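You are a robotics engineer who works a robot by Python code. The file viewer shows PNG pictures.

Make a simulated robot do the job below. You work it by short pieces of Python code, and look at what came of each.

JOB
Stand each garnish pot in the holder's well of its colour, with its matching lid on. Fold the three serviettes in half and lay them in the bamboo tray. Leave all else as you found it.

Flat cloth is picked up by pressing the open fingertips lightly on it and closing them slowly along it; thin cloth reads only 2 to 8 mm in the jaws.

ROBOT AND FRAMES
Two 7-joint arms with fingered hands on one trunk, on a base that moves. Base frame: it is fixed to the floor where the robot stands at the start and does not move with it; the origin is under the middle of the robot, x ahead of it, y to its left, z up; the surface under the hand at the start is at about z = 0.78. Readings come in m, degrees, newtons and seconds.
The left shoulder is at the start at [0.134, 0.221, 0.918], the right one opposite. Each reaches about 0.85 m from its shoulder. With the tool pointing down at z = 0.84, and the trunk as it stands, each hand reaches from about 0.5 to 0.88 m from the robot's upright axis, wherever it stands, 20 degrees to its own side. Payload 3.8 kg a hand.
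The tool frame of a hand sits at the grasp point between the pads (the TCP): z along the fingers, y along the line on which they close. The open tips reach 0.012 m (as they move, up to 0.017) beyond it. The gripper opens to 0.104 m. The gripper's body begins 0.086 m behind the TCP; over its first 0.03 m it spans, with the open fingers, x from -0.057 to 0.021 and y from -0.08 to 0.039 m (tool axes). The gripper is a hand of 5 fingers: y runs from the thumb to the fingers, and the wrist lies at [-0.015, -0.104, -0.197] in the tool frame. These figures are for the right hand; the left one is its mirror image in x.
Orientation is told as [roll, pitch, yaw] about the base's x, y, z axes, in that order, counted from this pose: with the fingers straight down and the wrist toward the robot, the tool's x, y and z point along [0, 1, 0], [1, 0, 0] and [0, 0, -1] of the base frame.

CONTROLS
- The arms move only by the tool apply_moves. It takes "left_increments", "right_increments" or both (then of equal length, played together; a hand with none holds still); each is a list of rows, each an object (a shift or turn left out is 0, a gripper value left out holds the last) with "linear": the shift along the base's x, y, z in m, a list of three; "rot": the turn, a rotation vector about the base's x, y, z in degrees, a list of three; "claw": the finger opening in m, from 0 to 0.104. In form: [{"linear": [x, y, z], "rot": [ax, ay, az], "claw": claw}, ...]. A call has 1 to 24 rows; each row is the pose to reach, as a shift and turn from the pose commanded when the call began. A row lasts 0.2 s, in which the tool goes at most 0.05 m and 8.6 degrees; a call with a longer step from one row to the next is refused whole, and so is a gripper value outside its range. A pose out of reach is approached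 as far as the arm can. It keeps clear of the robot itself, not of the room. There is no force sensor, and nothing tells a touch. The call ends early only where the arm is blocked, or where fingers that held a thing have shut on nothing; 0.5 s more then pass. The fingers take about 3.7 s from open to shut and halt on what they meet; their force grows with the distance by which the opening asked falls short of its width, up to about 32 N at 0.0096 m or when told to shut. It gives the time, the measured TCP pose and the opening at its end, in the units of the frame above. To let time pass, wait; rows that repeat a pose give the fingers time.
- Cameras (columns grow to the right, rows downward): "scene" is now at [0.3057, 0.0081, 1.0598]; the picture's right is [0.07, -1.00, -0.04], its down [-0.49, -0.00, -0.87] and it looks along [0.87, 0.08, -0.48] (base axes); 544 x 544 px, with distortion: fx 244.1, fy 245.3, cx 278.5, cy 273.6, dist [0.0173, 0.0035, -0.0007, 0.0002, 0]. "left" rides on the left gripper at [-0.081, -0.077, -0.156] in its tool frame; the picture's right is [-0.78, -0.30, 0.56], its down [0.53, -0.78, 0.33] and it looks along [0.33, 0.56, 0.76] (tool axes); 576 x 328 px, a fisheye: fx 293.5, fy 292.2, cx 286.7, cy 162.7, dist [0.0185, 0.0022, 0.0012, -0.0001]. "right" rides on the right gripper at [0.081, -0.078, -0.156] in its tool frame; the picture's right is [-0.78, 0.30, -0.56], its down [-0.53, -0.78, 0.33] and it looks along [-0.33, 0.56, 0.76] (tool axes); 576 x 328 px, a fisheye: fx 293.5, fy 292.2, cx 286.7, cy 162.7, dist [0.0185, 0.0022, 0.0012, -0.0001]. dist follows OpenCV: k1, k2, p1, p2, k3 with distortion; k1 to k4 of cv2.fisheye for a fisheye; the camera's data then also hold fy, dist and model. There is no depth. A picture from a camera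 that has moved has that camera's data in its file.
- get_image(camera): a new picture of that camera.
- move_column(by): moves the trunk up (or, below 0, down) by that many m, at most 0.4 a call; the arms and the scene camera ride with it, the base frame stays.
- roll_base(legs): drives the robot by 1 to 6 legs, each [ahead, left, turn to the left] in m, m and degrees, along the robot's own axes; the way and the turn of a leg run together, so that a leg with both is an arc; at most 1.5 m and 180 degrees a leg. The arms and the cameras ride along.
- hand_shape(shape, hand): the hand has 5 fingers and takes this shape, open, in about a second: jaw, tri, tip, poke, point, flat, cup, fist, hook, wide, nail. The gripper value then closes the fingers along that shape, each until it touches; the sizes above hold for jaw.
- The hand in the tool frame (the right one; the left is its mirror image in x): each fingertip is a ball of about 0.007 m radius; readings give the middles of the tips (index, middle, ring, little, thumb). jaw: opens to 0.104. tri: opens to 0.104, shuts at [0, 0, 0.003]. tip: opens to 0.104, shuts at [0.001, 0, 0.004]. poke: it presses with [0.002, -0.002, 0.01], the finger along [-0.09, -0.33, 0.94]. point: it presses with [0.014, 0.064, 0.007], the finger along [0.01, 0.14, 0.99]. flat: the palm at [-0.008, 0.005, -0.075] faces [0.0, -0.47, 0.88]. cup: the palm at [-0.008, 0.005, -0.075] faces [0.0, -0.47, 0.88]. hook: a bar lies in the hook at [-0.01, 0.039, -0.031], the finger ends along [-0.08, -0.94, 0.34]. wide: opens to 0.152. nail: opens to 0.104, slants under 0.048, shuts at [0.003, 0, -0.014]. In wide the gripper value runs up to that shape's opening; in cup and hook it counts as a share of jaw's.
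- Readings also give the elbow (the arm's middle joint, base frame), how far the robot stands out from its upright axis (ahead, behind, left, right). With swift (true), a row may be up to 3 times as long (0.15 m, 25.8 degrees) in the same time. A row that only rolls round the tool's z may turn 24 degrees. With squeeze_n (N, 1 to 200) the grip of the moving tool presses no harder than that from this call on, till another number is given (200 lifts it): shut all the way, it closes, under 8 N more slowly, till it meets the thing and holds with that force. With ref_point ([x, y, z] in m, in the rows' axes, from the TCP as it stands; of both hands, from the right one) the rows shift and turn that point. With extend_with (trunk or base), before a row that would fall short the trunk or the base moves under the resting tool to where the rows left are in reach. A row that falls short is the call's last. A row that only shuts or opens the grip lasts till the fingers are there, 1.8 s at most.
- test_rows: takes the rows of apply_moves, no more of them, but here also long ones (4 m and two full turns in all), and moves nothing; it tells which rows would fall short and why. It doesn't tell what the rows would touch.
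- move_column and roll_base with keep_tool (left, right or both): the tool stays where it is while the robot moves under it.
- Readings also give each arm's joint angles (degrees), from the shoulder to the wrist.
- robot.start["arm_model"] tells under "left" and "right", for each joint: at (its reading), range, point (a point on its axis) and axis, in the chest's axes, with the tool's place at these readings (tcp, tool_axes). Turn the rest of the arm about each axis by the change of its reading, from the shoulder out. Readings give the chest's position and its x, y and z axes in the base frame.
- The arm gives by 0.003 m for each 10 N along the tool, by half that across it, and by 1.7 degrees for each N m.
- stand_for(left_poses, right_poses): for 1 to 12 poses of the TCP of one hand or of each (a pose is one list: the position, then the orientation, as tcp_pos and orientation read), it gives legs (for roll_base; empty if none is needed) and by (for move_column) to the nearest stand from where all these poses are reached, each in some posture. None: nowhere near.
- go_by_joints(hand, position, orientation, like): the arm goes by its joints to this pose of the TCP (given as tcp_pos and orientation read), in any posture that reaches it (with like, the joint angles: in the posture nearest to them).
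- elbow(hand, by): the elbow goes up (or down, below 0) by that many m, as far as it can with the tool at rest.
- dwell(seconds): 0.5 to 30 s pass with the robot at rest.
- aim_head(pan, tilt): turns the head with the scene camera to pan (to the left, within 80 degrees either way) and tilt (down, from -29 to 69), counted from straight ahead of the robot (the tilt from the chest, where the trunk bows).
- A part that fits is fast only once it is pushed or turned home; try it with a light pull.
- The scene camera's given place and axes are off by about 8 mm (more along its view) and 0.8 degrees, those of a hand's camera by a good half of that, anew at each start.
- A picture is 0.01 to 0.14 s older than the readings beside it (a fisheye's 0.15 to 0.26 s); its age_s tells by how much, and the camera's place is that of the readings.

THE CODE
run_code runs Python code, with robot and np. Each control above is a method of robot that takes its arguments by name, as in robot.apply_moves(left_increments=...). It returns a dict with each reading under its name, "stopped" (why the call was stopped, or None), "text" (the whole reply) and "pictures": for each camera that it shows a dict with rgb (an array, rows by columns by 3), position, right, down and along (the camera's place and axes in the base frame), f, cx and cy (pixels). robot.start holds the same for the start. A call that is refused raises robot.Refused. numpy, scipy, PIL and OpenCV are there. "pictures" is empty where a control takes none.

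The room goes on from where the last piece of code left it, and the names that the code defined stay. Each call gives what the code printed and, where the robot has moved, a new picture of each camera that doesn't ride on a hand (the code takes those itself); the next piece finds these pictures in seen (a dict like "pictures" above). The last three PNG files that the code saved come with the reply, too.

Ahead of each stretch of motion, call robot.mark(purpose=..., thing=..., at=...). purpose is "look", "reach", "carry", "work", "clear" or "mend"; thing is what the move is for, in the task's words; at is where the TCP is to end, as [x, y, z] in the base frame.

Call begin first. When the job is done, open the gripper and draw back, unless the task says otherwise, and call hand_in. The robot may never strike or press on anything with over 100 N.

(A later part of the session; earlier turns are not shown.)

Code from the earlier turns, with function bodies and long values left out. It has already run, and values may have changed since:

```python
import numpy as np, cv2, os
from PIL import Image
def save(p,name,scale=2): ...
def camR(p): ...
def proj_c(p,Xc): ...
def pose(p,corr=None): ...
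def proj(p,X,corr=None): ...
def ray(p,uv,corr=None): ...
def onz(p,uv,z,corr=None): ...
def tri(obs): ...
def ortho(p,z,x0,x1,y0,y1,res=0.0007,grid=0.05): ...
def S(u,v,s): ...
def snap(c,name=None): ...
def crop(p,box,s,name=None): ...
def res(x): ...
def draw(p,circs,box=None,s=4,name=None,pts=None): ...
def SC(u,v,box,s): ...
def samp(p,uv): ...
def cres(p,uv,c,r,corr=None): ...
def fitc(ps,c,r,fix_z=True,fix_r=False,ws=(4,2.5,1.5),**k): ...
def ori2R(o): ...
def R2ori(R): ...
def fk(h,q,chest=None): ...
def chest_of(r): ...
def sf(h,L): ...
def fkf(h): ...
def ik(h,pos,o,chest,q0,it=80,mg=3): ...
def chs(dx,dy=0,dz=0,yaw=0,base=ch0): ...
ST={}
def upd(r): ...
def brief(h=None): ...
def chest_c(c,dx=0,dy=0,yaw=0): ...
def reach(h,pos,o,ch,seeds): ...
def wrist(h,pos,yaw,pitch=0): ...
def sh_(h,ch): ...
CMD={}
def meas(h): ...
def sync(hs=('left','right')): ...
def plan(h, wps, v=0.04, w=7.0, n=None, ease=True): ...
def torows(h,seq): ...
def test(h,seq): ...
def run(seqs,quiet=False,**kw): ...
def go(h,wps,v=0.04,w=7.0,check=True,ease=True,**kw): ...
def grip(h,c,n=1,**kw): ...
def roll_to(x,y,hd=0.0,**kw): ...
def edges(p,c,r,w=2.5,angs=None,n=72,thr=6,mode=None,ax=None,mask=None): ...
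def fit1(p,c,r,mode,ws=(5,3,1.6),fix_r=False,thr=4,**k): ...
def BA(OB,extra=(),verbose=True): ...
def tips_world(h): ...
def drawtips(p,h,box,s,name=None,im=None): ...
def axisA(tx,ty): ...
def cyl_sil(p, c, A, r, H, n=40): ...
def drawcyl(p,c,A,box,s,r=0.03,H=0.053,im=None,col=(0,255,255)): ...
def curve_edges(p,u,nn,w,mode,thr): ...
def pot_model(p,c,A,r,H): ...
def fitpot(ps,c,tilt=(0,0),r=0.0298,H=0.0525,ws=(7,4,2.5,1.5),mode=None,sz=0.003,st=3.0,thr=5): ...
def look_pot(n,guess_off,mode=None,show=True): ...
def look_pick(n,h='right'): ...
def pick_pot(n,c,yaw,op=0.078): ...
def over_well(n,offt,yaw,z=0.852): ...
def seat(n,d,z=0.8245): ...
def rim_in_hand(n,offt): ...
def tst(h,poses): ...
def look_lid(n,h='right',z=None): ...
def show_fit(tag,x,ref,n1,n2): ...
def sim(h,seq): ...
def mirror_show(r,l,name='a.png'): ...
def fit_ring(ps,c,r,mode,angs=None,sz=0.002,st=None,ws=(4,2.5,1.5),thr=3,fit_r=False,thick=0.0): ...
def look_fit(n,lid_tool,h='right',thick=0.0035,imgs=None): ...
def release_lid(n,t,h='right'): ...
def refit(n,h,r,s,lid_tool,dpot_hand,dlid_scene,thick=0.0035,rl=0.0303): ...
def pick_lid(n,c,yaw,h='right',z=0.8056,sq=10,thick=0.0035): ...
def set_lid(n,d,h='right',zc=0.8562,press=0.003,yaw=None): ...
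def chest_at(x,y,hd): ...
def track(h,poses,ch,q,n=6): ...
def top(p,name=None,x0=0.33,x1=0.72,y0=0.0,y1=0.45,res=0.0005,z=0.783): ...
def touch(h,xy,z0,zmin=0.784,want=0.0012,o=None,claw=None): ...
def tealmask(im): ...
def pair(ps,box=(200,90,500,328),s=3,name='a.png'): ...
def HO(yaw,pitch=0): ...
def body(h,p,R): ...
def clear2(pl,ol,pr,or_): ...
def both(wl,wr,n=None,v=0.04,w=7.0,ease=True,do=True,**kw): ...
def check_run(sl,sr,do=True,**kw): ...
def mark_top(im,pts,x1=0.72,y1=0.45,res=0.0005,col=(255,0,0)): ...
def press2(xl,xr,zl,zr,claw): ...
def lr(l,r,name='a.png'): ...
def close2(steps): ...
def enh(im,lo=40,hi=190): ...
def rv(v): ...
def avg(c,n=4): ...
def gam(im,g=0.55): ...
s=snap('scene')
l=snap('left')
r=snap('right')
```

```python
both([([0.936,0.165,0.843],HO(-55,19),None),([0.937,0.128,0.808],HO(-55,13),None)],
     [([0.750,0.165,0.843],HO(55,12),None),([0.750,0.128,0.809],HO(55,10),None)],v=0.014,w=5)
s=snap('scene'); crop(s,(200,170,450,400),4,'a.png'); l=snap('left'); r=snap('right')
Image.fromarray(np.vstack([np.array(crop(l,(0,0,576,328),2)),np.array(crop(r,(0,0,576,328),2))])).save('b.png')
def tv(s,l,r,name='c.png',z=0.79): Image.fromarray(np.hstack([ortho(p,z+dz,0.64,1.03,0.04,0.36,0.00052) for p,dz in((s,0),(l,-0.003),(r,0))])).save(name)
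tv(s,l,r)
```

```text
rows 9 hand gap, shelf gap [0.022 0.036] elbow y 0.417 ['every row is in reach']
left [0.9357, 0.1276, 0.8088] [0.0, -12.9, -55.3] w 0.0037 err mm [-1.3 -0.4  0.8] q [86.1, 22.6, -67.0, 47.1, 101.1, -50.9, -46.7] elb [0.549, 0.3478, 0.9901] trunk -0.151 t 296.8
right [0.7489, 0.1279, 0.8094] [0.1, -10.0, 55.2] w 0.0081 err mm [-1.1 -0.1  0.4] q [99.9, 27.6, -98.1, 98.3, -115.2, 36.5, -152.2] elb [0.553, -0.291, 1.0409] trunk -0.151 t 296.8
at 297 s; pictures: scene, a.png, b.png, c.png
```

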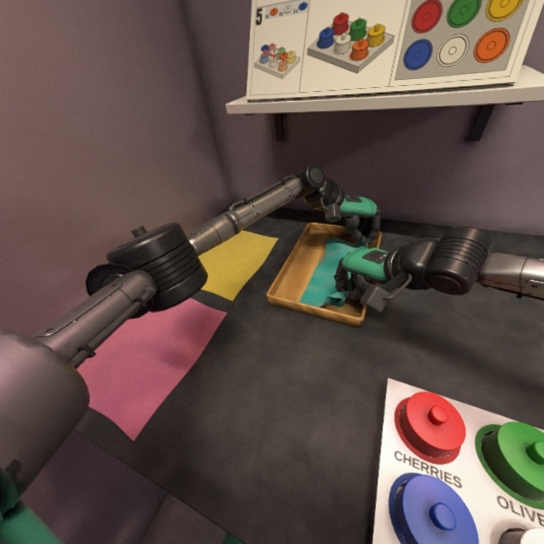

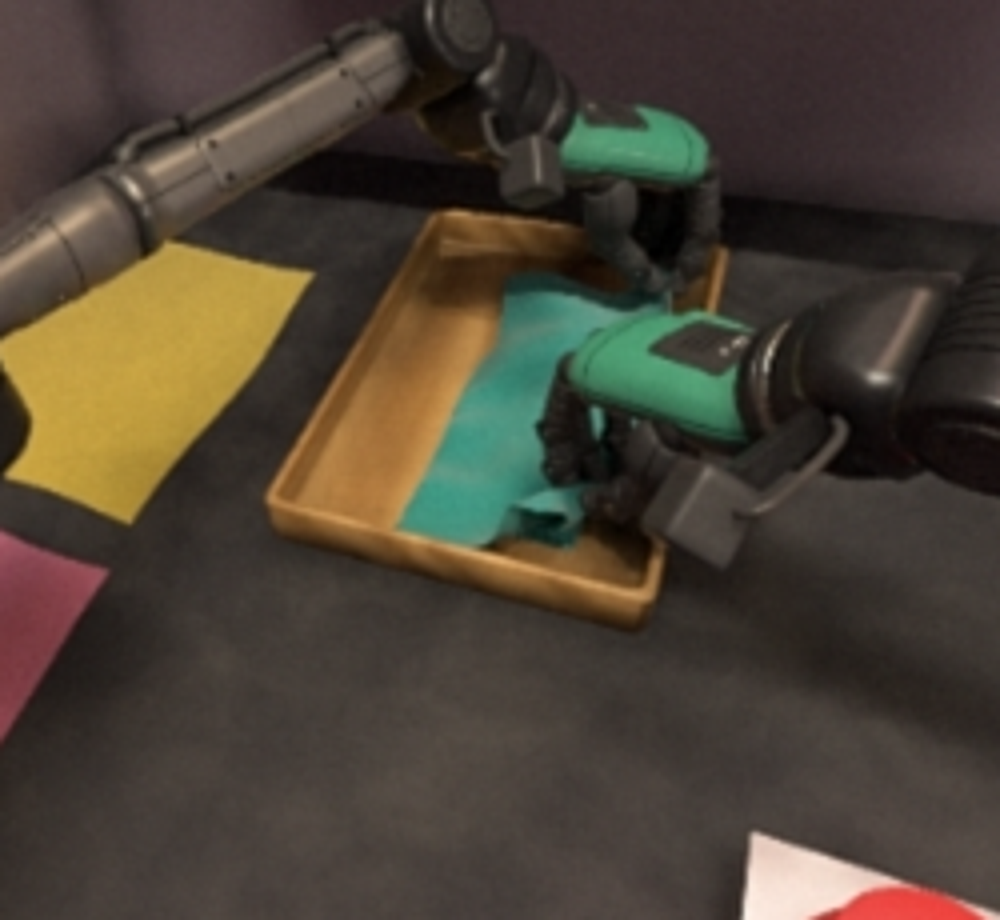

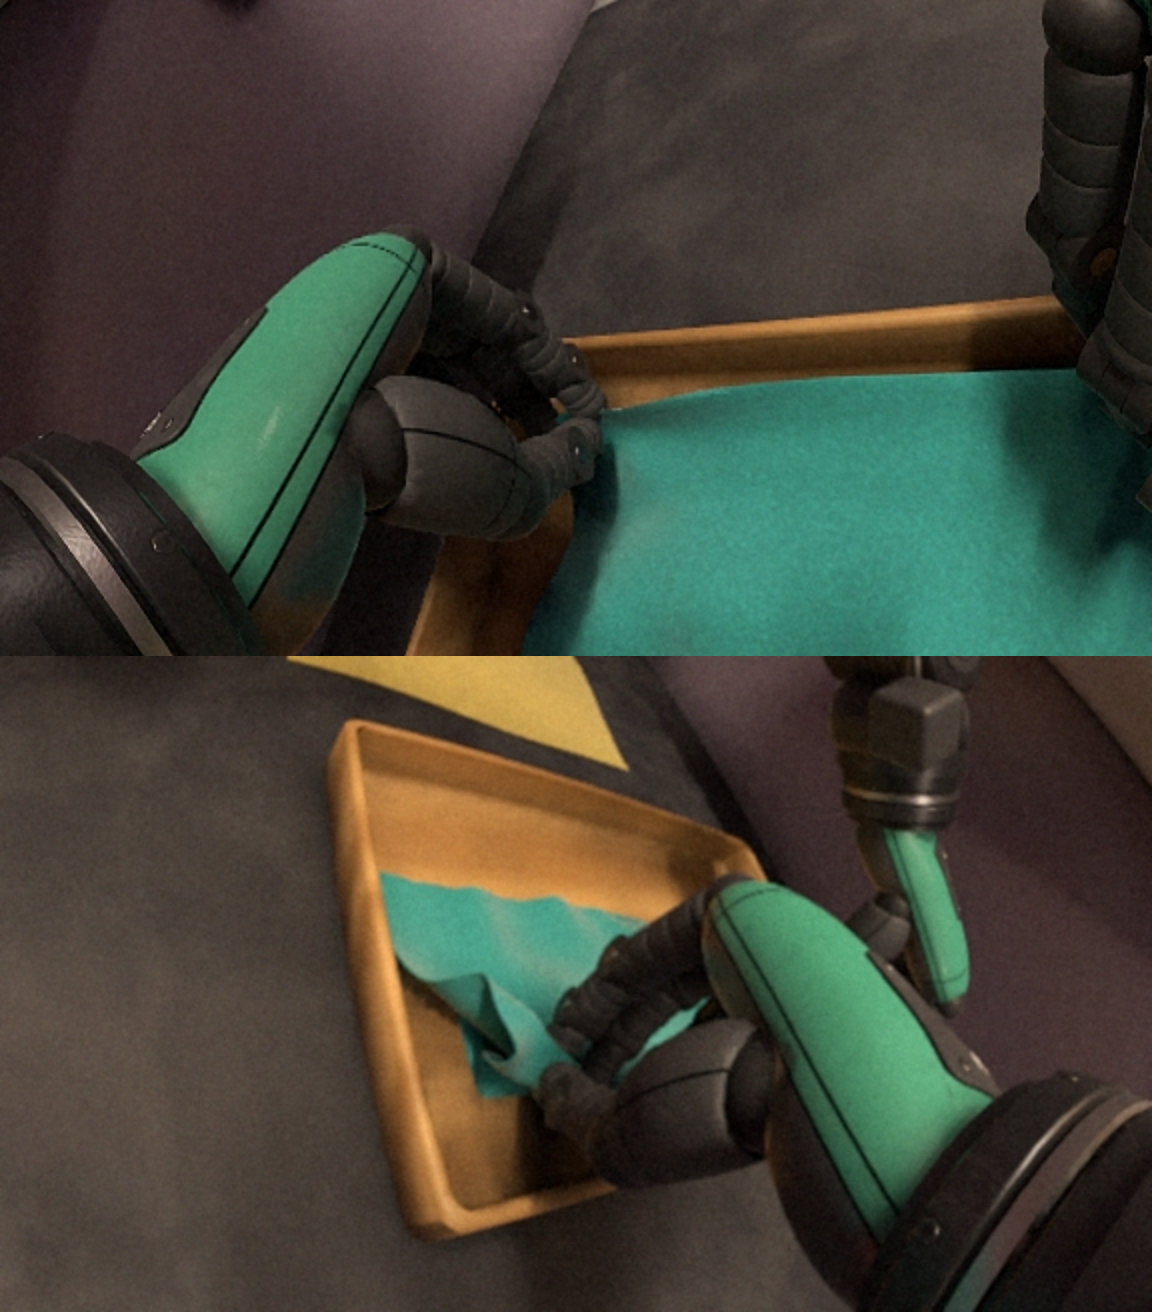

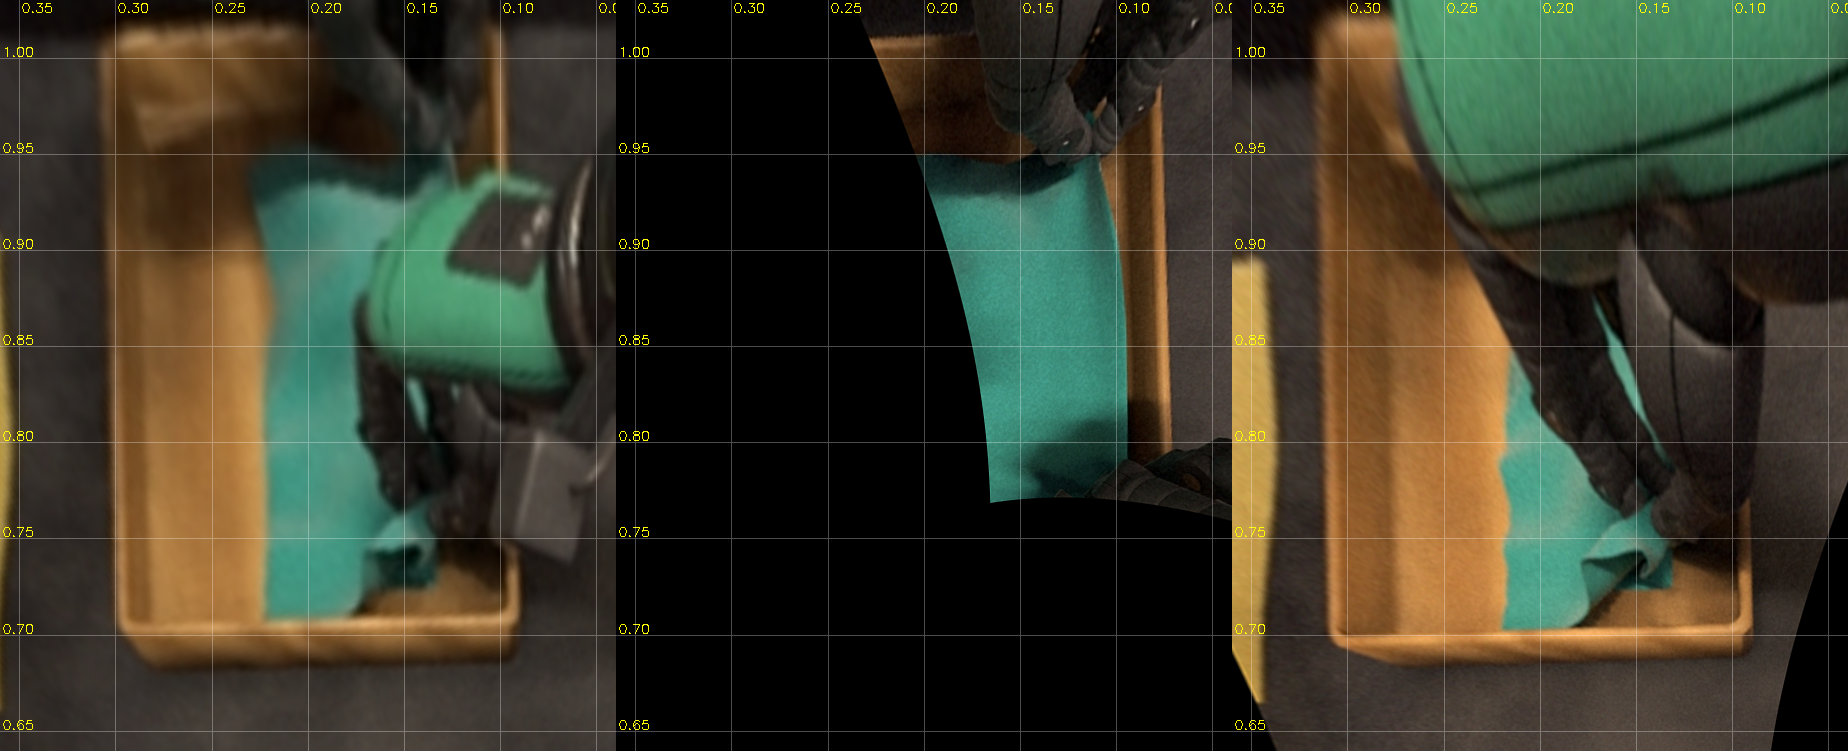

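```python
robot.mark(purpose='clear',thing='teal serviette',at=[0.735,0.14,0.87])
run({h:[(CMD[h][0],CMD[h][1],0.024)] for h in('left','right')},quiet=True)
both([([0.935,0.129,0.825],HO(-55,14),0.026,0.008),([0.915,0.16,0.875],HO(-55,22),0.035)],
     [([0.749,0.128,0.826],HO(55,10),0.026,0.008),([0.715,0.125,0.878],HO(52,12),0.035)],v=0.025,w=5)
s=avg('scene',3); crop(s,(240,200,400,340),6,'a.png'); l=avg('left',2); r=avg('right',2)
Image.fromarray(np.vstack([np.array(crop(l,(0,0,576,328),2)),np.array(crop(r,(0,0,576,328),2))])).save('b.png'); tv(s,l,r)
```

```text
rows 6 hand gap, shelf gap [0.024 0.038] elbow y 0.423 ['every row is in reach']
left [0.914, 0.1599, 0.8748] [0.0, -22.1, -54.9] w 0.0329 err mm [-1.  -0.1 -0.2] q [83.9, 36.9, -62.8, 65.8, 106.1, -47.8, -43.9] elb [0.517, 0.4148, 0.9921] trunk -0.151 t 299.5
right [0.7142, 0.125, 0.8784] [-0.1, -12.1, 52.2] w 0.0347 err mm [-0.8  0.   0.4] q [105.2, 32.3, -93.7, 110.7, -118.8, 44.7, -140.7] elb [0.544, -0.3131, 1.068] trunk -0.151 t 299.5
at 299 s; pictures: scene, a.png, b.png, c.png
```

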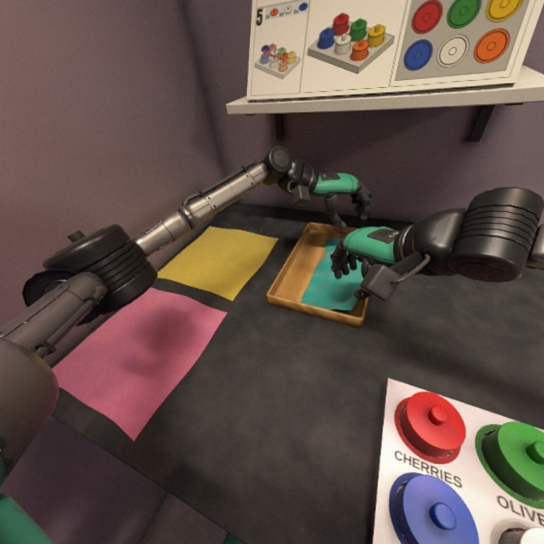

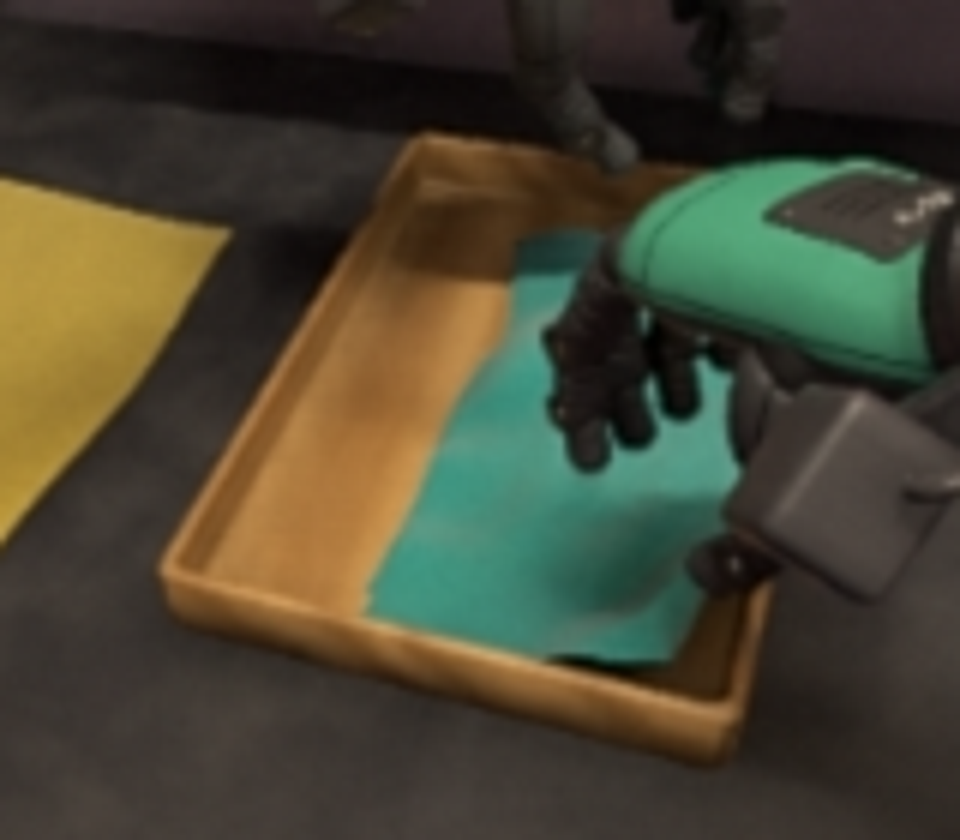

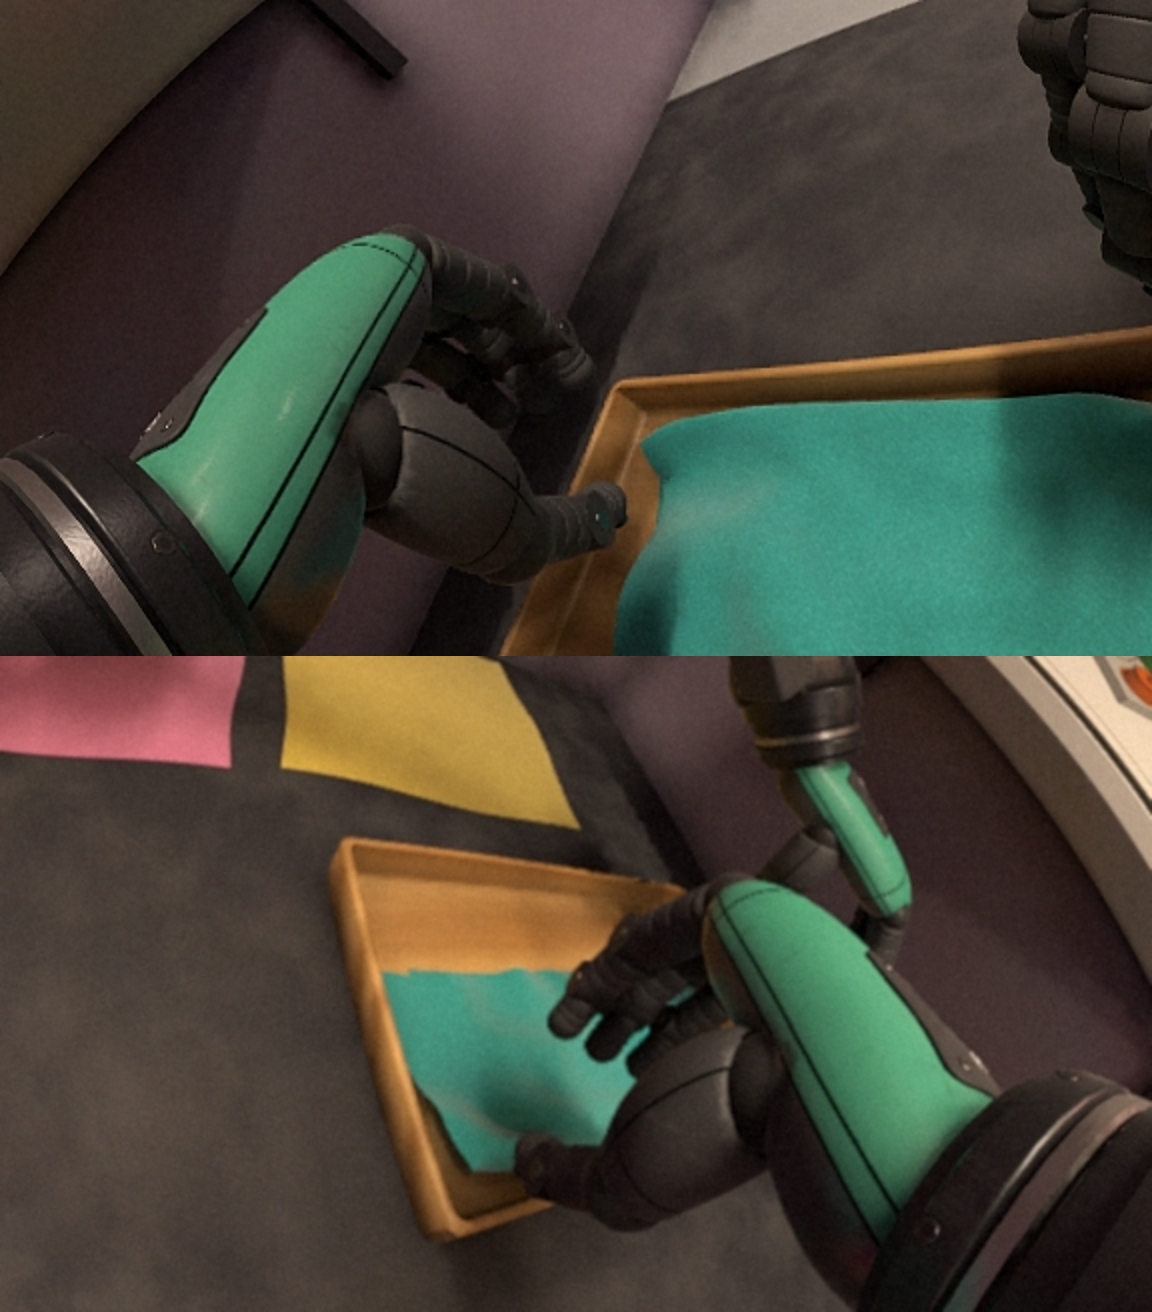

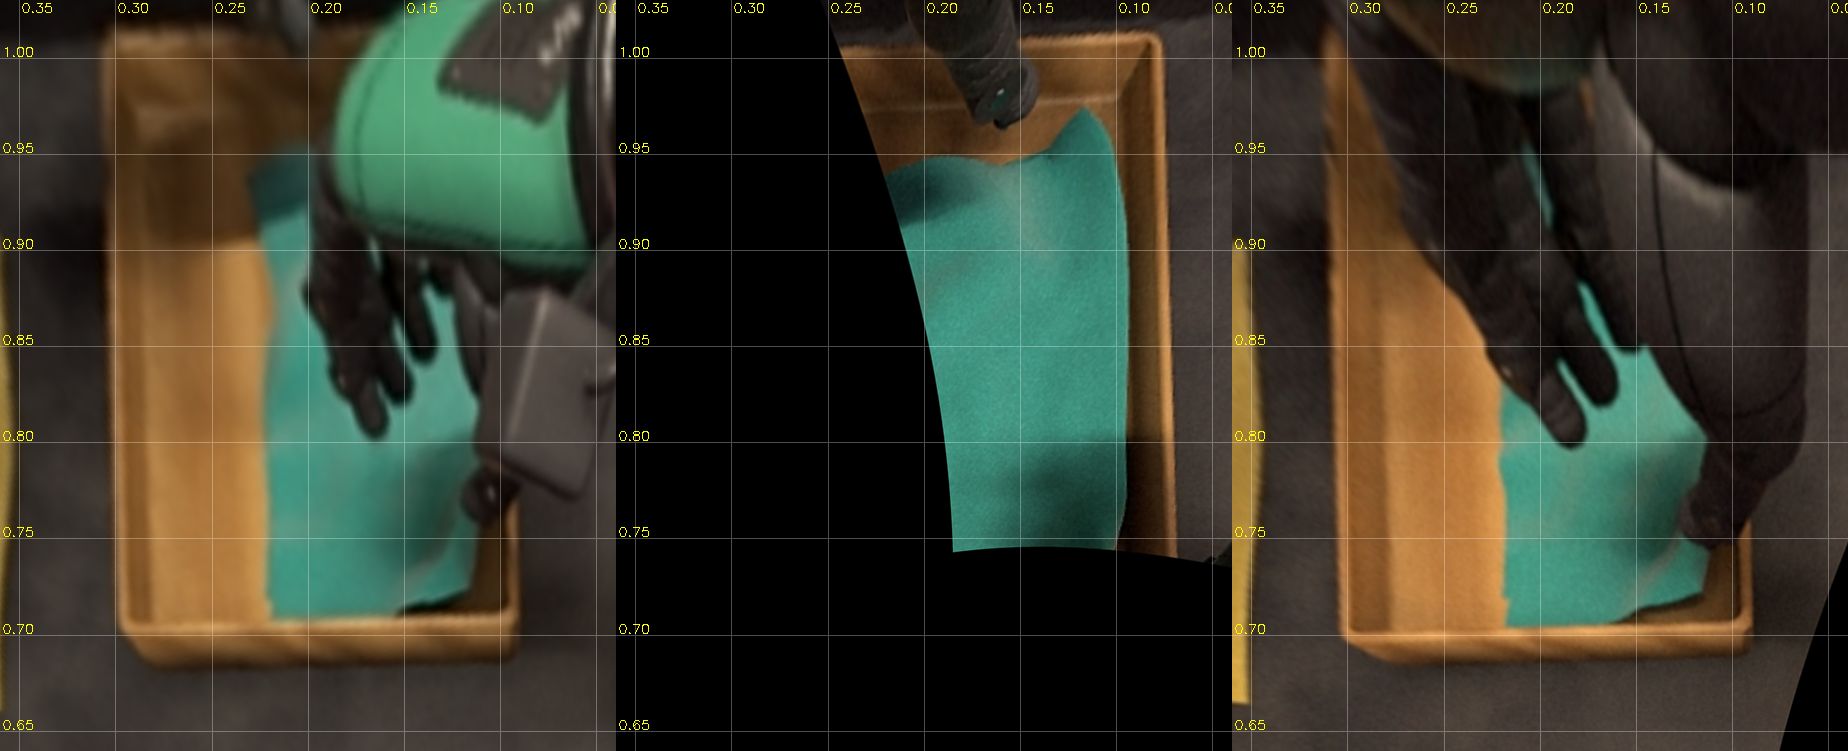

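```python
chF=chest_of(ST); chN=chest_at(0.04,-0.04,0)
ql=np.array(ST['left_joint angles']); qr=np.array(ST['right_joint angles'])
print('far stand')
track('left',[('now',ST['left_tcp_pos'],ST['left_orientation']),('back',[0.80,0.26,0.88],HO(-30,15)),('pre',[0.68,0.40,0.85],HO(0,0))],chF,ql)
track('right',[('now',ST['right_tcp_pos'],ST['right_orientation']),('pre',[0.61,0.0,0.93],HO(45,5))],chF,qr)
print('near stand')
track('left',[('pre',[0.52,0.32,0.85],HO(0,0)),('press',[0.51,0.383,0.79],HO(0)),('end',[0.525,0.15,0.79],HO(0)),('up',[0.57,0.19,0.84],HO(-35)),('pinch',[0.625,0.25,0.79],HO(-75))],chN,ql)
track('right',[('pre',[0.45,-0.08,0.93],HO(45,5)),('mid',[0.43,0.1,0.89],HO(62,0)),('pinch',[0.43,0.25,0.79],HO(76))],chN,qr)
print(clear2([0.525,0.15,0.79],HO(0),[0.45,-0.08,0.93],HO(45,5)))
print(robot.start['arm_model']['left'].keys() if hasattr(robot.start['arm_model']['left'],'keys') else '')
print([j['range'] for j in robot.start['arm_model']['left']['joints']] if 'joints' in robot.start['arm_model']['left'] else robot.start['arm_model']['left'])
```

```text
far stand
now          err 0.000 elbow y 0.414 (max 0.424) z 0.99 d 0.553 [ 84.  37. -63.  66. 106. -48. -44.]
back         err 0.000 elbow y 0.526 (max 0.527) z 1.03 d 0.408 [ 85.  70. -71. 109.  75. -41.  12.]
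pre          err 0.000 elbow y 0.553 (max 0.553) z 1.07 d 0.335 [ 82.  96. -73. 126.  68. -54.  38.]
now          err 0.000 elbow y 0.000 (max 0.107) z 1.07 d 0.403 [ 105.   32.  -94.  111. -119.   45. -141.]
pre          err 0.000 elbow y 0.000 (max 0.111) z 1.10 d 0.274 [ 115.   59.  -89.  139. -106.   59. -137.]
near stand
pre          err 0.000 elbow y 0.474 (max 0.475) z 1.08 d 0.334 [ 82.  96. -73. 126.  67. -54.  38.]
press        err 0.000 elbow y 0.474 (max 0.475) z 1.08 d 0.367 [ 77. 101. -80. 119.  68. -40.  30.]
end          err 0.000 elbow y 0.474 (max 0.474) z 1.01 d 0.311 [ 79.  68. -79. 131.  41. -71.  69.]
up           err 0.000 elbow y 0.455 (max 0.455) z 1.04 d 0.383 [ 86.  74. -75. 115.  80. -53.   7.]
pinch        err 0.000 elbow y 0.452 (max 0.452) z 1.01 d 0.528 [ 83.  58. -72.  75. 113. -70. -67.]
pre          err 0.000 elbow y 0.000 (max 0.032) z 1.10 d 0.274 [ 115.   59.  -89.  139. -106.   59. -137.]
mid          err 0.000 elbow y 0.000 (max 0.032) z 1.10 d 0.380 [ 111.   19.  -92.  116. -108.   58. -138.]
pinch        err 0.000 elbow y 0.000 (max 0.032) z 1.04 d 0.511 [  99.  -10.  -99.   81. -106.   46. -158.]
(np.float64(0.075), np.float64(0.394))
dict_keys(['at', 'range', 'point', 'axis', 'slides', 'tcp', 'tool_axes'])
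{'at': [160.66, 65.0, -74.61, 124.2, 105.92, -106.68, 61.67], 'range': [[-66.0, 170.0], [-23.0, 147.0], [-147.0, 147.0], [2.0, 144.0], [-164.0, 164.0], [-115.0, 115.0], [-172.0, 172.0]], 'point': [[0.0396, 0.1521, 0.0001], [0.0396, 0.2211, 0.0001], [0.0518, 0.3005, 0.0351], [0.0815, 0.4737, 0.1436], [0.0807, 0.4002, 0.2242], [0.0703, 0.2114, 0.3425], [0.1192, 0.2116, 0.3173]], 'axis': [[0.0, -1.0, 0.0], [-0.9437, 0.0, 0.3308], [-0.1398, -0.9063, -0.3989], [0.9894, -0.1122, -0.092], [0.0467, 0.8465, -0.5303], [-0.4035, -0.4697, -0.7852], [-0.8887, -0.0029, 0.4584]], 'slides': [False, False, False, False, False, False, False], 'tcp': [0.25, 0.1973, 0.21], 'tool_axes': [[-0.0001, 1.0, 0.0062], [0.901, -0.0026, 0.4339], [0.4339, 0.0057, -0.9009]]}
at 299 s; pictures: none, as the robot has not moved
```

```python
sync()
robot.mark(purpose='reach',thing='pink serviette',at=[0.51,0.383,0.787])
both([([0.86,0.27,0.875],HO(-30,18),0.075)],[([0.67,0.07,0.92],HO(48,8),0.04),([0.62,0.0,0.932],HO(45,5),0.045)],v=0.035)
bx,by,bh=ST['robot x, y, heading']; a=np.radians(bh); Rz=np.array([[np.cos(a),np.sin(a)],[-np.sin(a),np.cos(a)]])
l1=Rz@np.array([0.12-bx,0.0]); l2=Rz@np.array([0.04-0.12,-0.04-by])
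r=upd(robot.roll_base(legs=[[float(l1[0]),float(l1[1]),0],[float(l2[0]),float(l2[1]),0]])); sync(); brief()
s=avg('scene',3); Image.fromarray(ortho(s,0.783,0.33,1.03,0.0,0.68,0.0007)).save('a.png')
```

```text
rows 6 hand gap, shelf gap [0.065 0.05 ] elbow y 0.508 ['every row is in reach']
left [0.8594, 0.2703, 0.8755] [0.3, -18.0, -30.2] w 0.0757 err mm [-0.6  0.3  0.5] q [84.5, 62.5, -70.9, 95.4, 80.1, -37.5, 1.3] elb [0.4309, 0.506, 1.0211] trunk -0.151 t 301.2
right [0.6199, 0.0, 0.932] [0.0, -5.1, 44.9] w 0.0444 err mm [-0.1  0.   0. ] q [115.1, 58.0, -89.6, 137.5, -105.4, 58.8, -137.9] elb [0.4581, -0.4141, 1.1] trunk -0.151 t 301.2
left [0.697, 0.1841, 0.877] [0.1, -18.1, -30.2] w 0.076 jaw q [84.5, 62.3, -70.8, 95.0, 80.5, -37.6, 0.9] elb [0.269, 0.4207, 1.0211]
right [0.4566, -0.086, 0.9325] [-0.1, -5.1, 44.9] w 0.0444 jaw q [115.1, 57.9, -89.5, 137.3, -105.3, 58.8, -138.0] elb [0.2959, -0.499, 1.1002]
base [0.0387, -0.0478, 0.6] chest [0.0775, -0.048, 1.0744] pitch 13.8 trunk [-0.152, 0.304] out [0.73, 0.36, 0.54, 0.51] t 303.6 stopped None
at 304 s; pictures: scene, a.png
```

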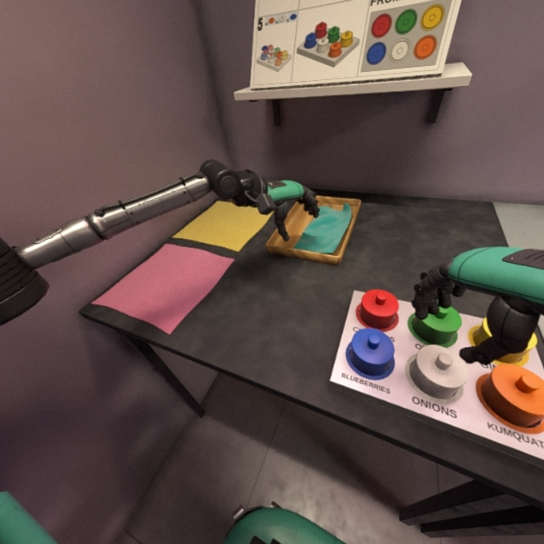

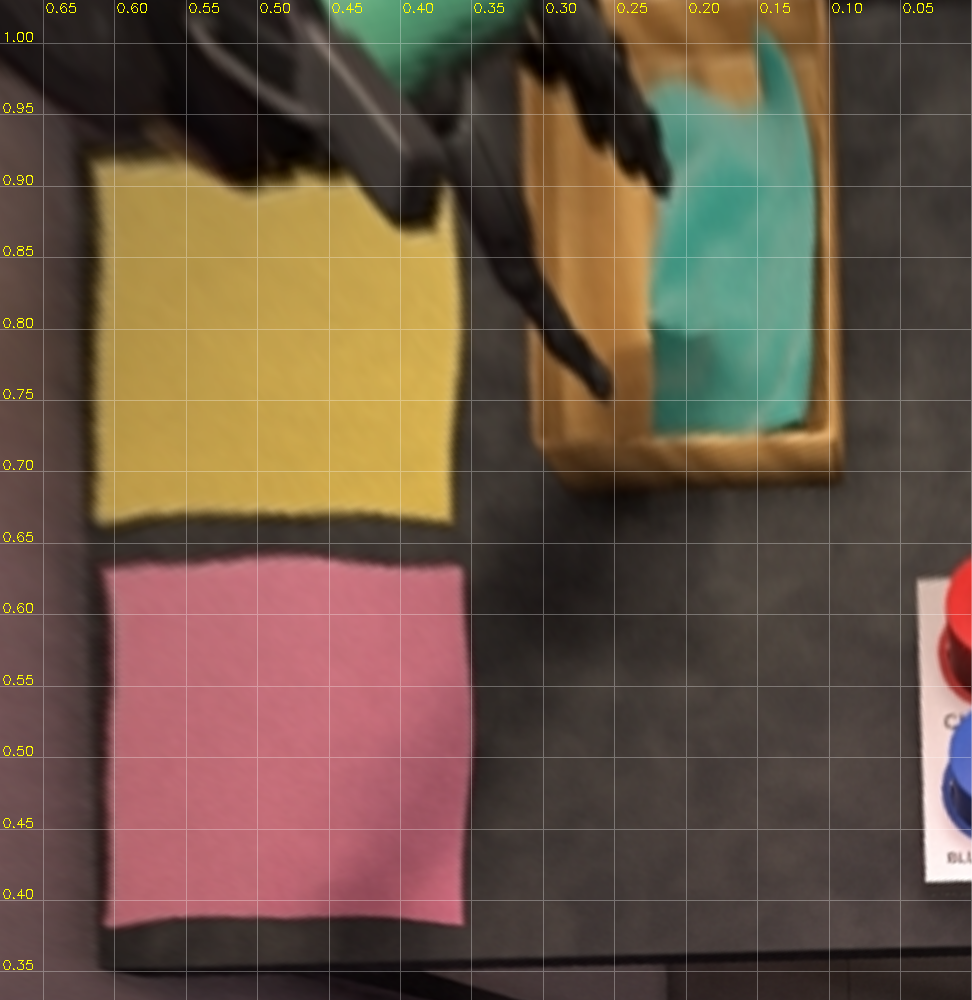

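```python
def goL(wps,v=0.04,w=7.0,ease=True,extra=[],**kw):
    seq=plan('left',wps,v,w,ease=ease)+extra; sr=[(CMD['right'][0],CMD['right'][1],None)]*len(seq)
    cl=np.array([clear2(a[0],R2ori(a[1]),b[0],R2ori(b[1])) for a,b in zip(seq,sr)]).min(0); ey=max(x[1] for x in sim('left',seq))
    t=robot.test_rows(left_increments=torows('left',seq[:24]))['text'].split('\n')[0]; print('rows',len(seq),cl,'elbow',ey,t)
    assert 'every row' in t and cl[0]>0.01 and cl[1]>0.012 and ey<0.522
    return run({'left':seq},**kw)
R=ori2R(HO(0))
goL([([0.58,0.32,0.845],HO(-8,4),0.104),([0.51,0.381,0.808],HO(0),0.104,0.03)],extra=[(np.array([0.51,0.381,z]),R,0.104) for z in(0.798,0.792,0.7865)])
print(ST['left_fingertips']); l0=snap('left')
robot.mark(purpose='carry',thing='pink serviette',at=[0.525,0.155,0.7865])
run({'left':[(np.array([0.51+0.015*d/0.226,0.381-d,0.7865]),R,None) for d in(0.006,0.018,0.032,0.046,0.056)]})
print(ST['left_fingertips']); l1=snap('left'); s=snap('scene')
pair([l0,l1],box=(100,0,576,328),s=2); Image.fromarray(ortho(s,0.783,0.33,0.75,0.0,0.68,0.0006)).save('b.png')
```

```text
rows 12 [0.206 0.221] elbow 0.467 every row is in reach
left [0.5105, 0.3825, 0.788] [-0.1, -0.5, -0.1] w 0.103 err mm [0.5 1.5 1.5] q [73.2, 100.1, -76.4, 117.3, 69.3, -38.0, 28.4] elb [0.098, 0.4671, 1.083] trunk -0.152 t 306.4
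[[-0.0061, 0.0584, 0.003], [0.0114, 0.0585, 0.0037], [0.028, 0.06, -0.0002], [0.0434, 0.0564, -0.0185], [0.0, -0.0589, 0.0011]]
left [0.5149, 0.3275, 0.788] [0.0, -0.6, 0.4] w 0.1037 err mm [1.2 2.5 1.5] q [72.8, 95.9, -75.1, 123.6, 58.2, -44.1, 42.7] elb [0.1169, 0.4679, 1.072] trunk -0.152 t 307.9
[[-0.0061, 0.0584, 0.003], [0.0104, 0.0599, 0.0037], [0.028, 0.06, -0.0002], [0.0434, 0.0564, -0.0185], [0.0003, -0.0597, 0.0024]]
at 308 s; pictures: scene, a.png, b.png
```

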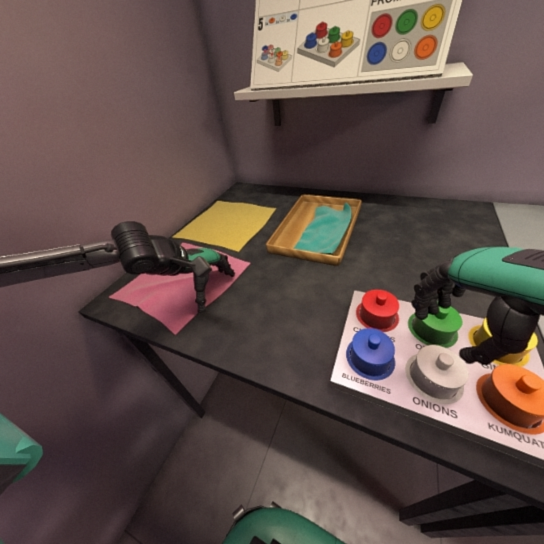

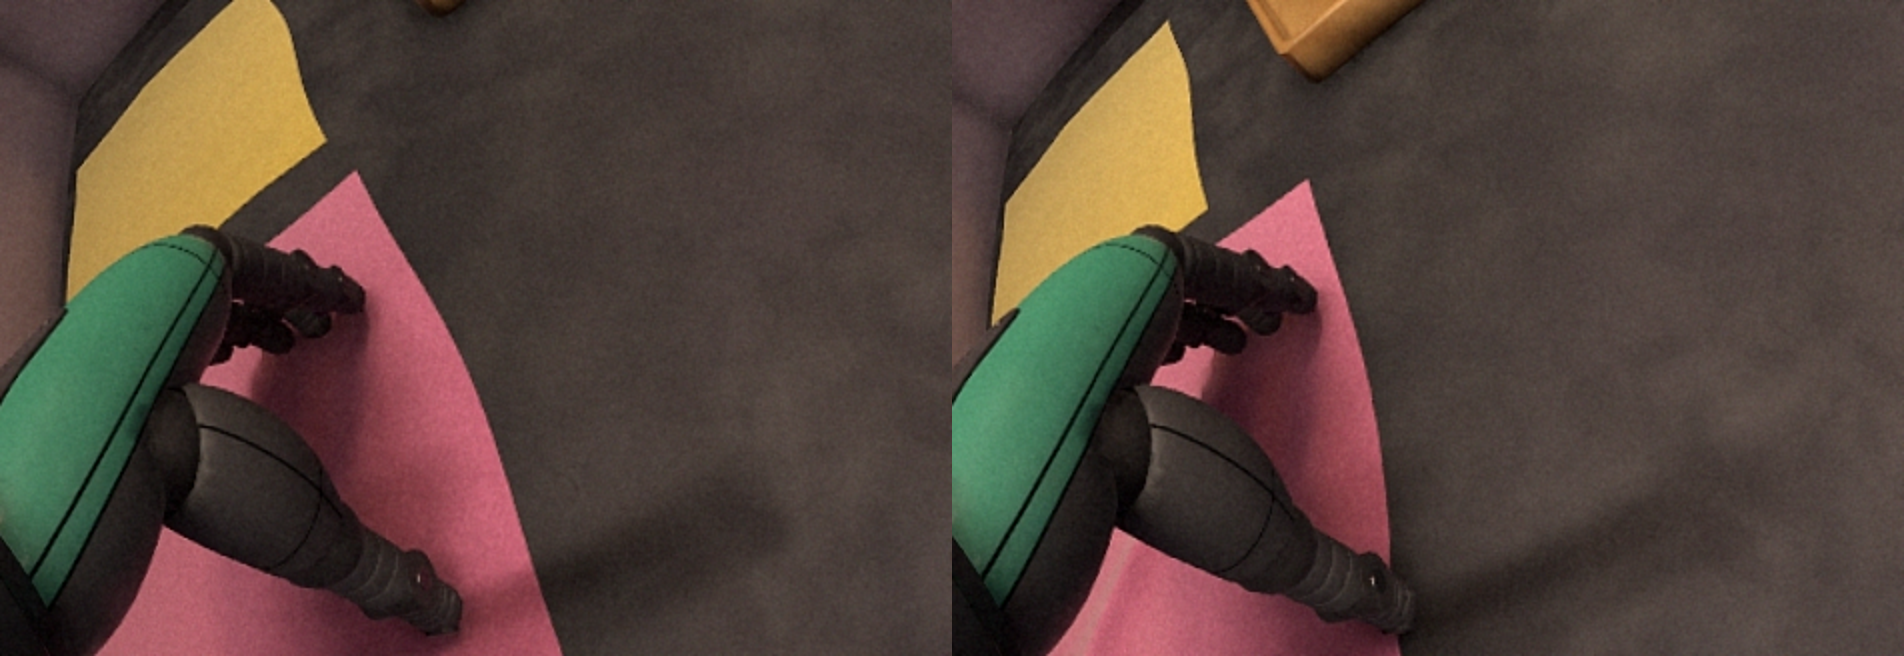

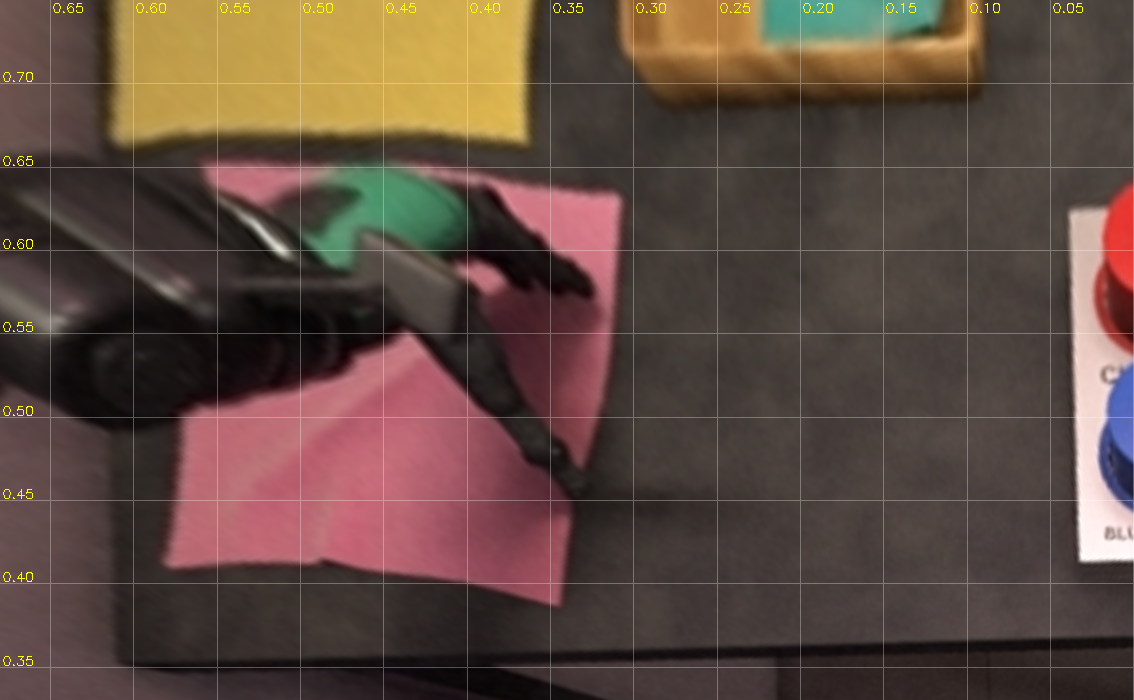

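```python
robot.mark(purpose='mend',thing='pink serviette',at=[0.515,0.355,0.7845])
seq=[(np.array(p),ori2R(o),None) for p,o in(([0.514,0.326,0.795],HO(0,0.3)),([0.5145,0.336,0.802],HO(-3,0.8)),([0.515,0.351,0.801],HO(-8,1.3)),([0.515,0.355,0.793],HO(-9,1.3)),([0.515,0.355,0.7845],HO(-9,1.3)))]
run({'left':seq}); print(ST['left_fingertips']); l0=snap('left'); save(l0,'a.png',2)
```

```text
left [0.5162, 0.356, 0.7878] [0.2, -1.3, -9.2] w 0.1037 err mm [1.2 1.  3.3] q [76.7, 98.2, -79.4, 117.4, 74.4, -36.6, 17.6] elb [0.1061, 0.4678, 1.0761] trunk -0.152 t 309.3
[[-0.0061, 0.0584, 0.003], [0.0117, 0.059, 0.0036], [0.028, 0.06, -0.0002], [0.0434, 0.0564, -0.0185], [0.0003, -0.0597, 0.0024]]
at 309 s; pictures: scene, a.png
```

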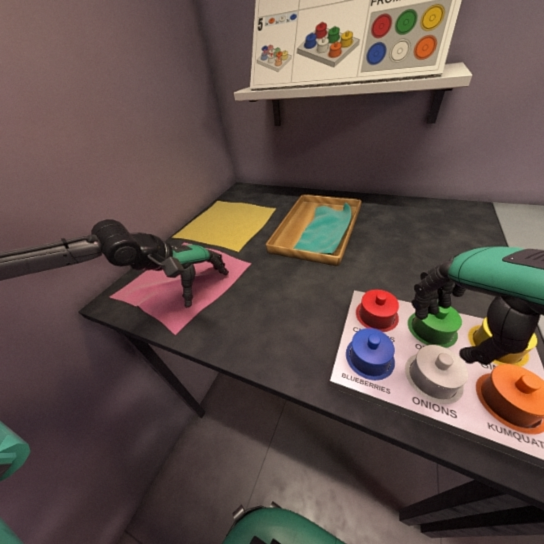

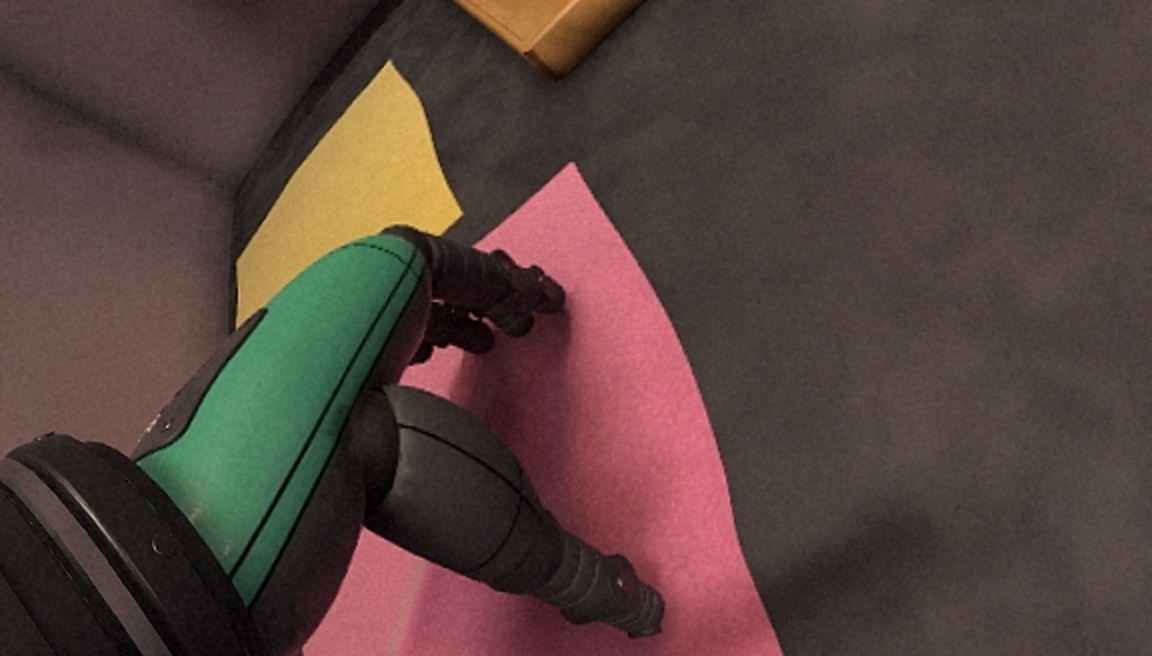

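```python
robot.mark(purpose='carry',thing='pink serviette',at=[0.525,0.16,0.7835])
run({'left':[(np.array([0.515+0.04*d,0.355-d,0.7835]),ori2R(HO(yw,1.3)),None) for d,yw in((0.005,-8),(0.016,-6),(0.03,-3.5),(0.044,-1.5),(0.058,0),(0.068,0))]})
l1=snap('left'); s=snap('scene')
pair([l0,l1],box=(100,0,576,328),s=2); Image.fromarray(ortho(s,0.783,0.33,0.75,0.0,0.68,0.0006)).save('b.png')
```

```text
left [0.5185, 0.2914, 0.7874] [0.2, -1.2, -0.1] w 0.1017 err mm [0.8 4.4 3.9] q [76.4, 91.8, -78.3, 126.6, 52.2, -48.3, 49.5] elb [0.1349, 0.4669, 1.061] trunk -0.152 t 311.0
at 311 s; pictures: scene, a.png, b.png
```

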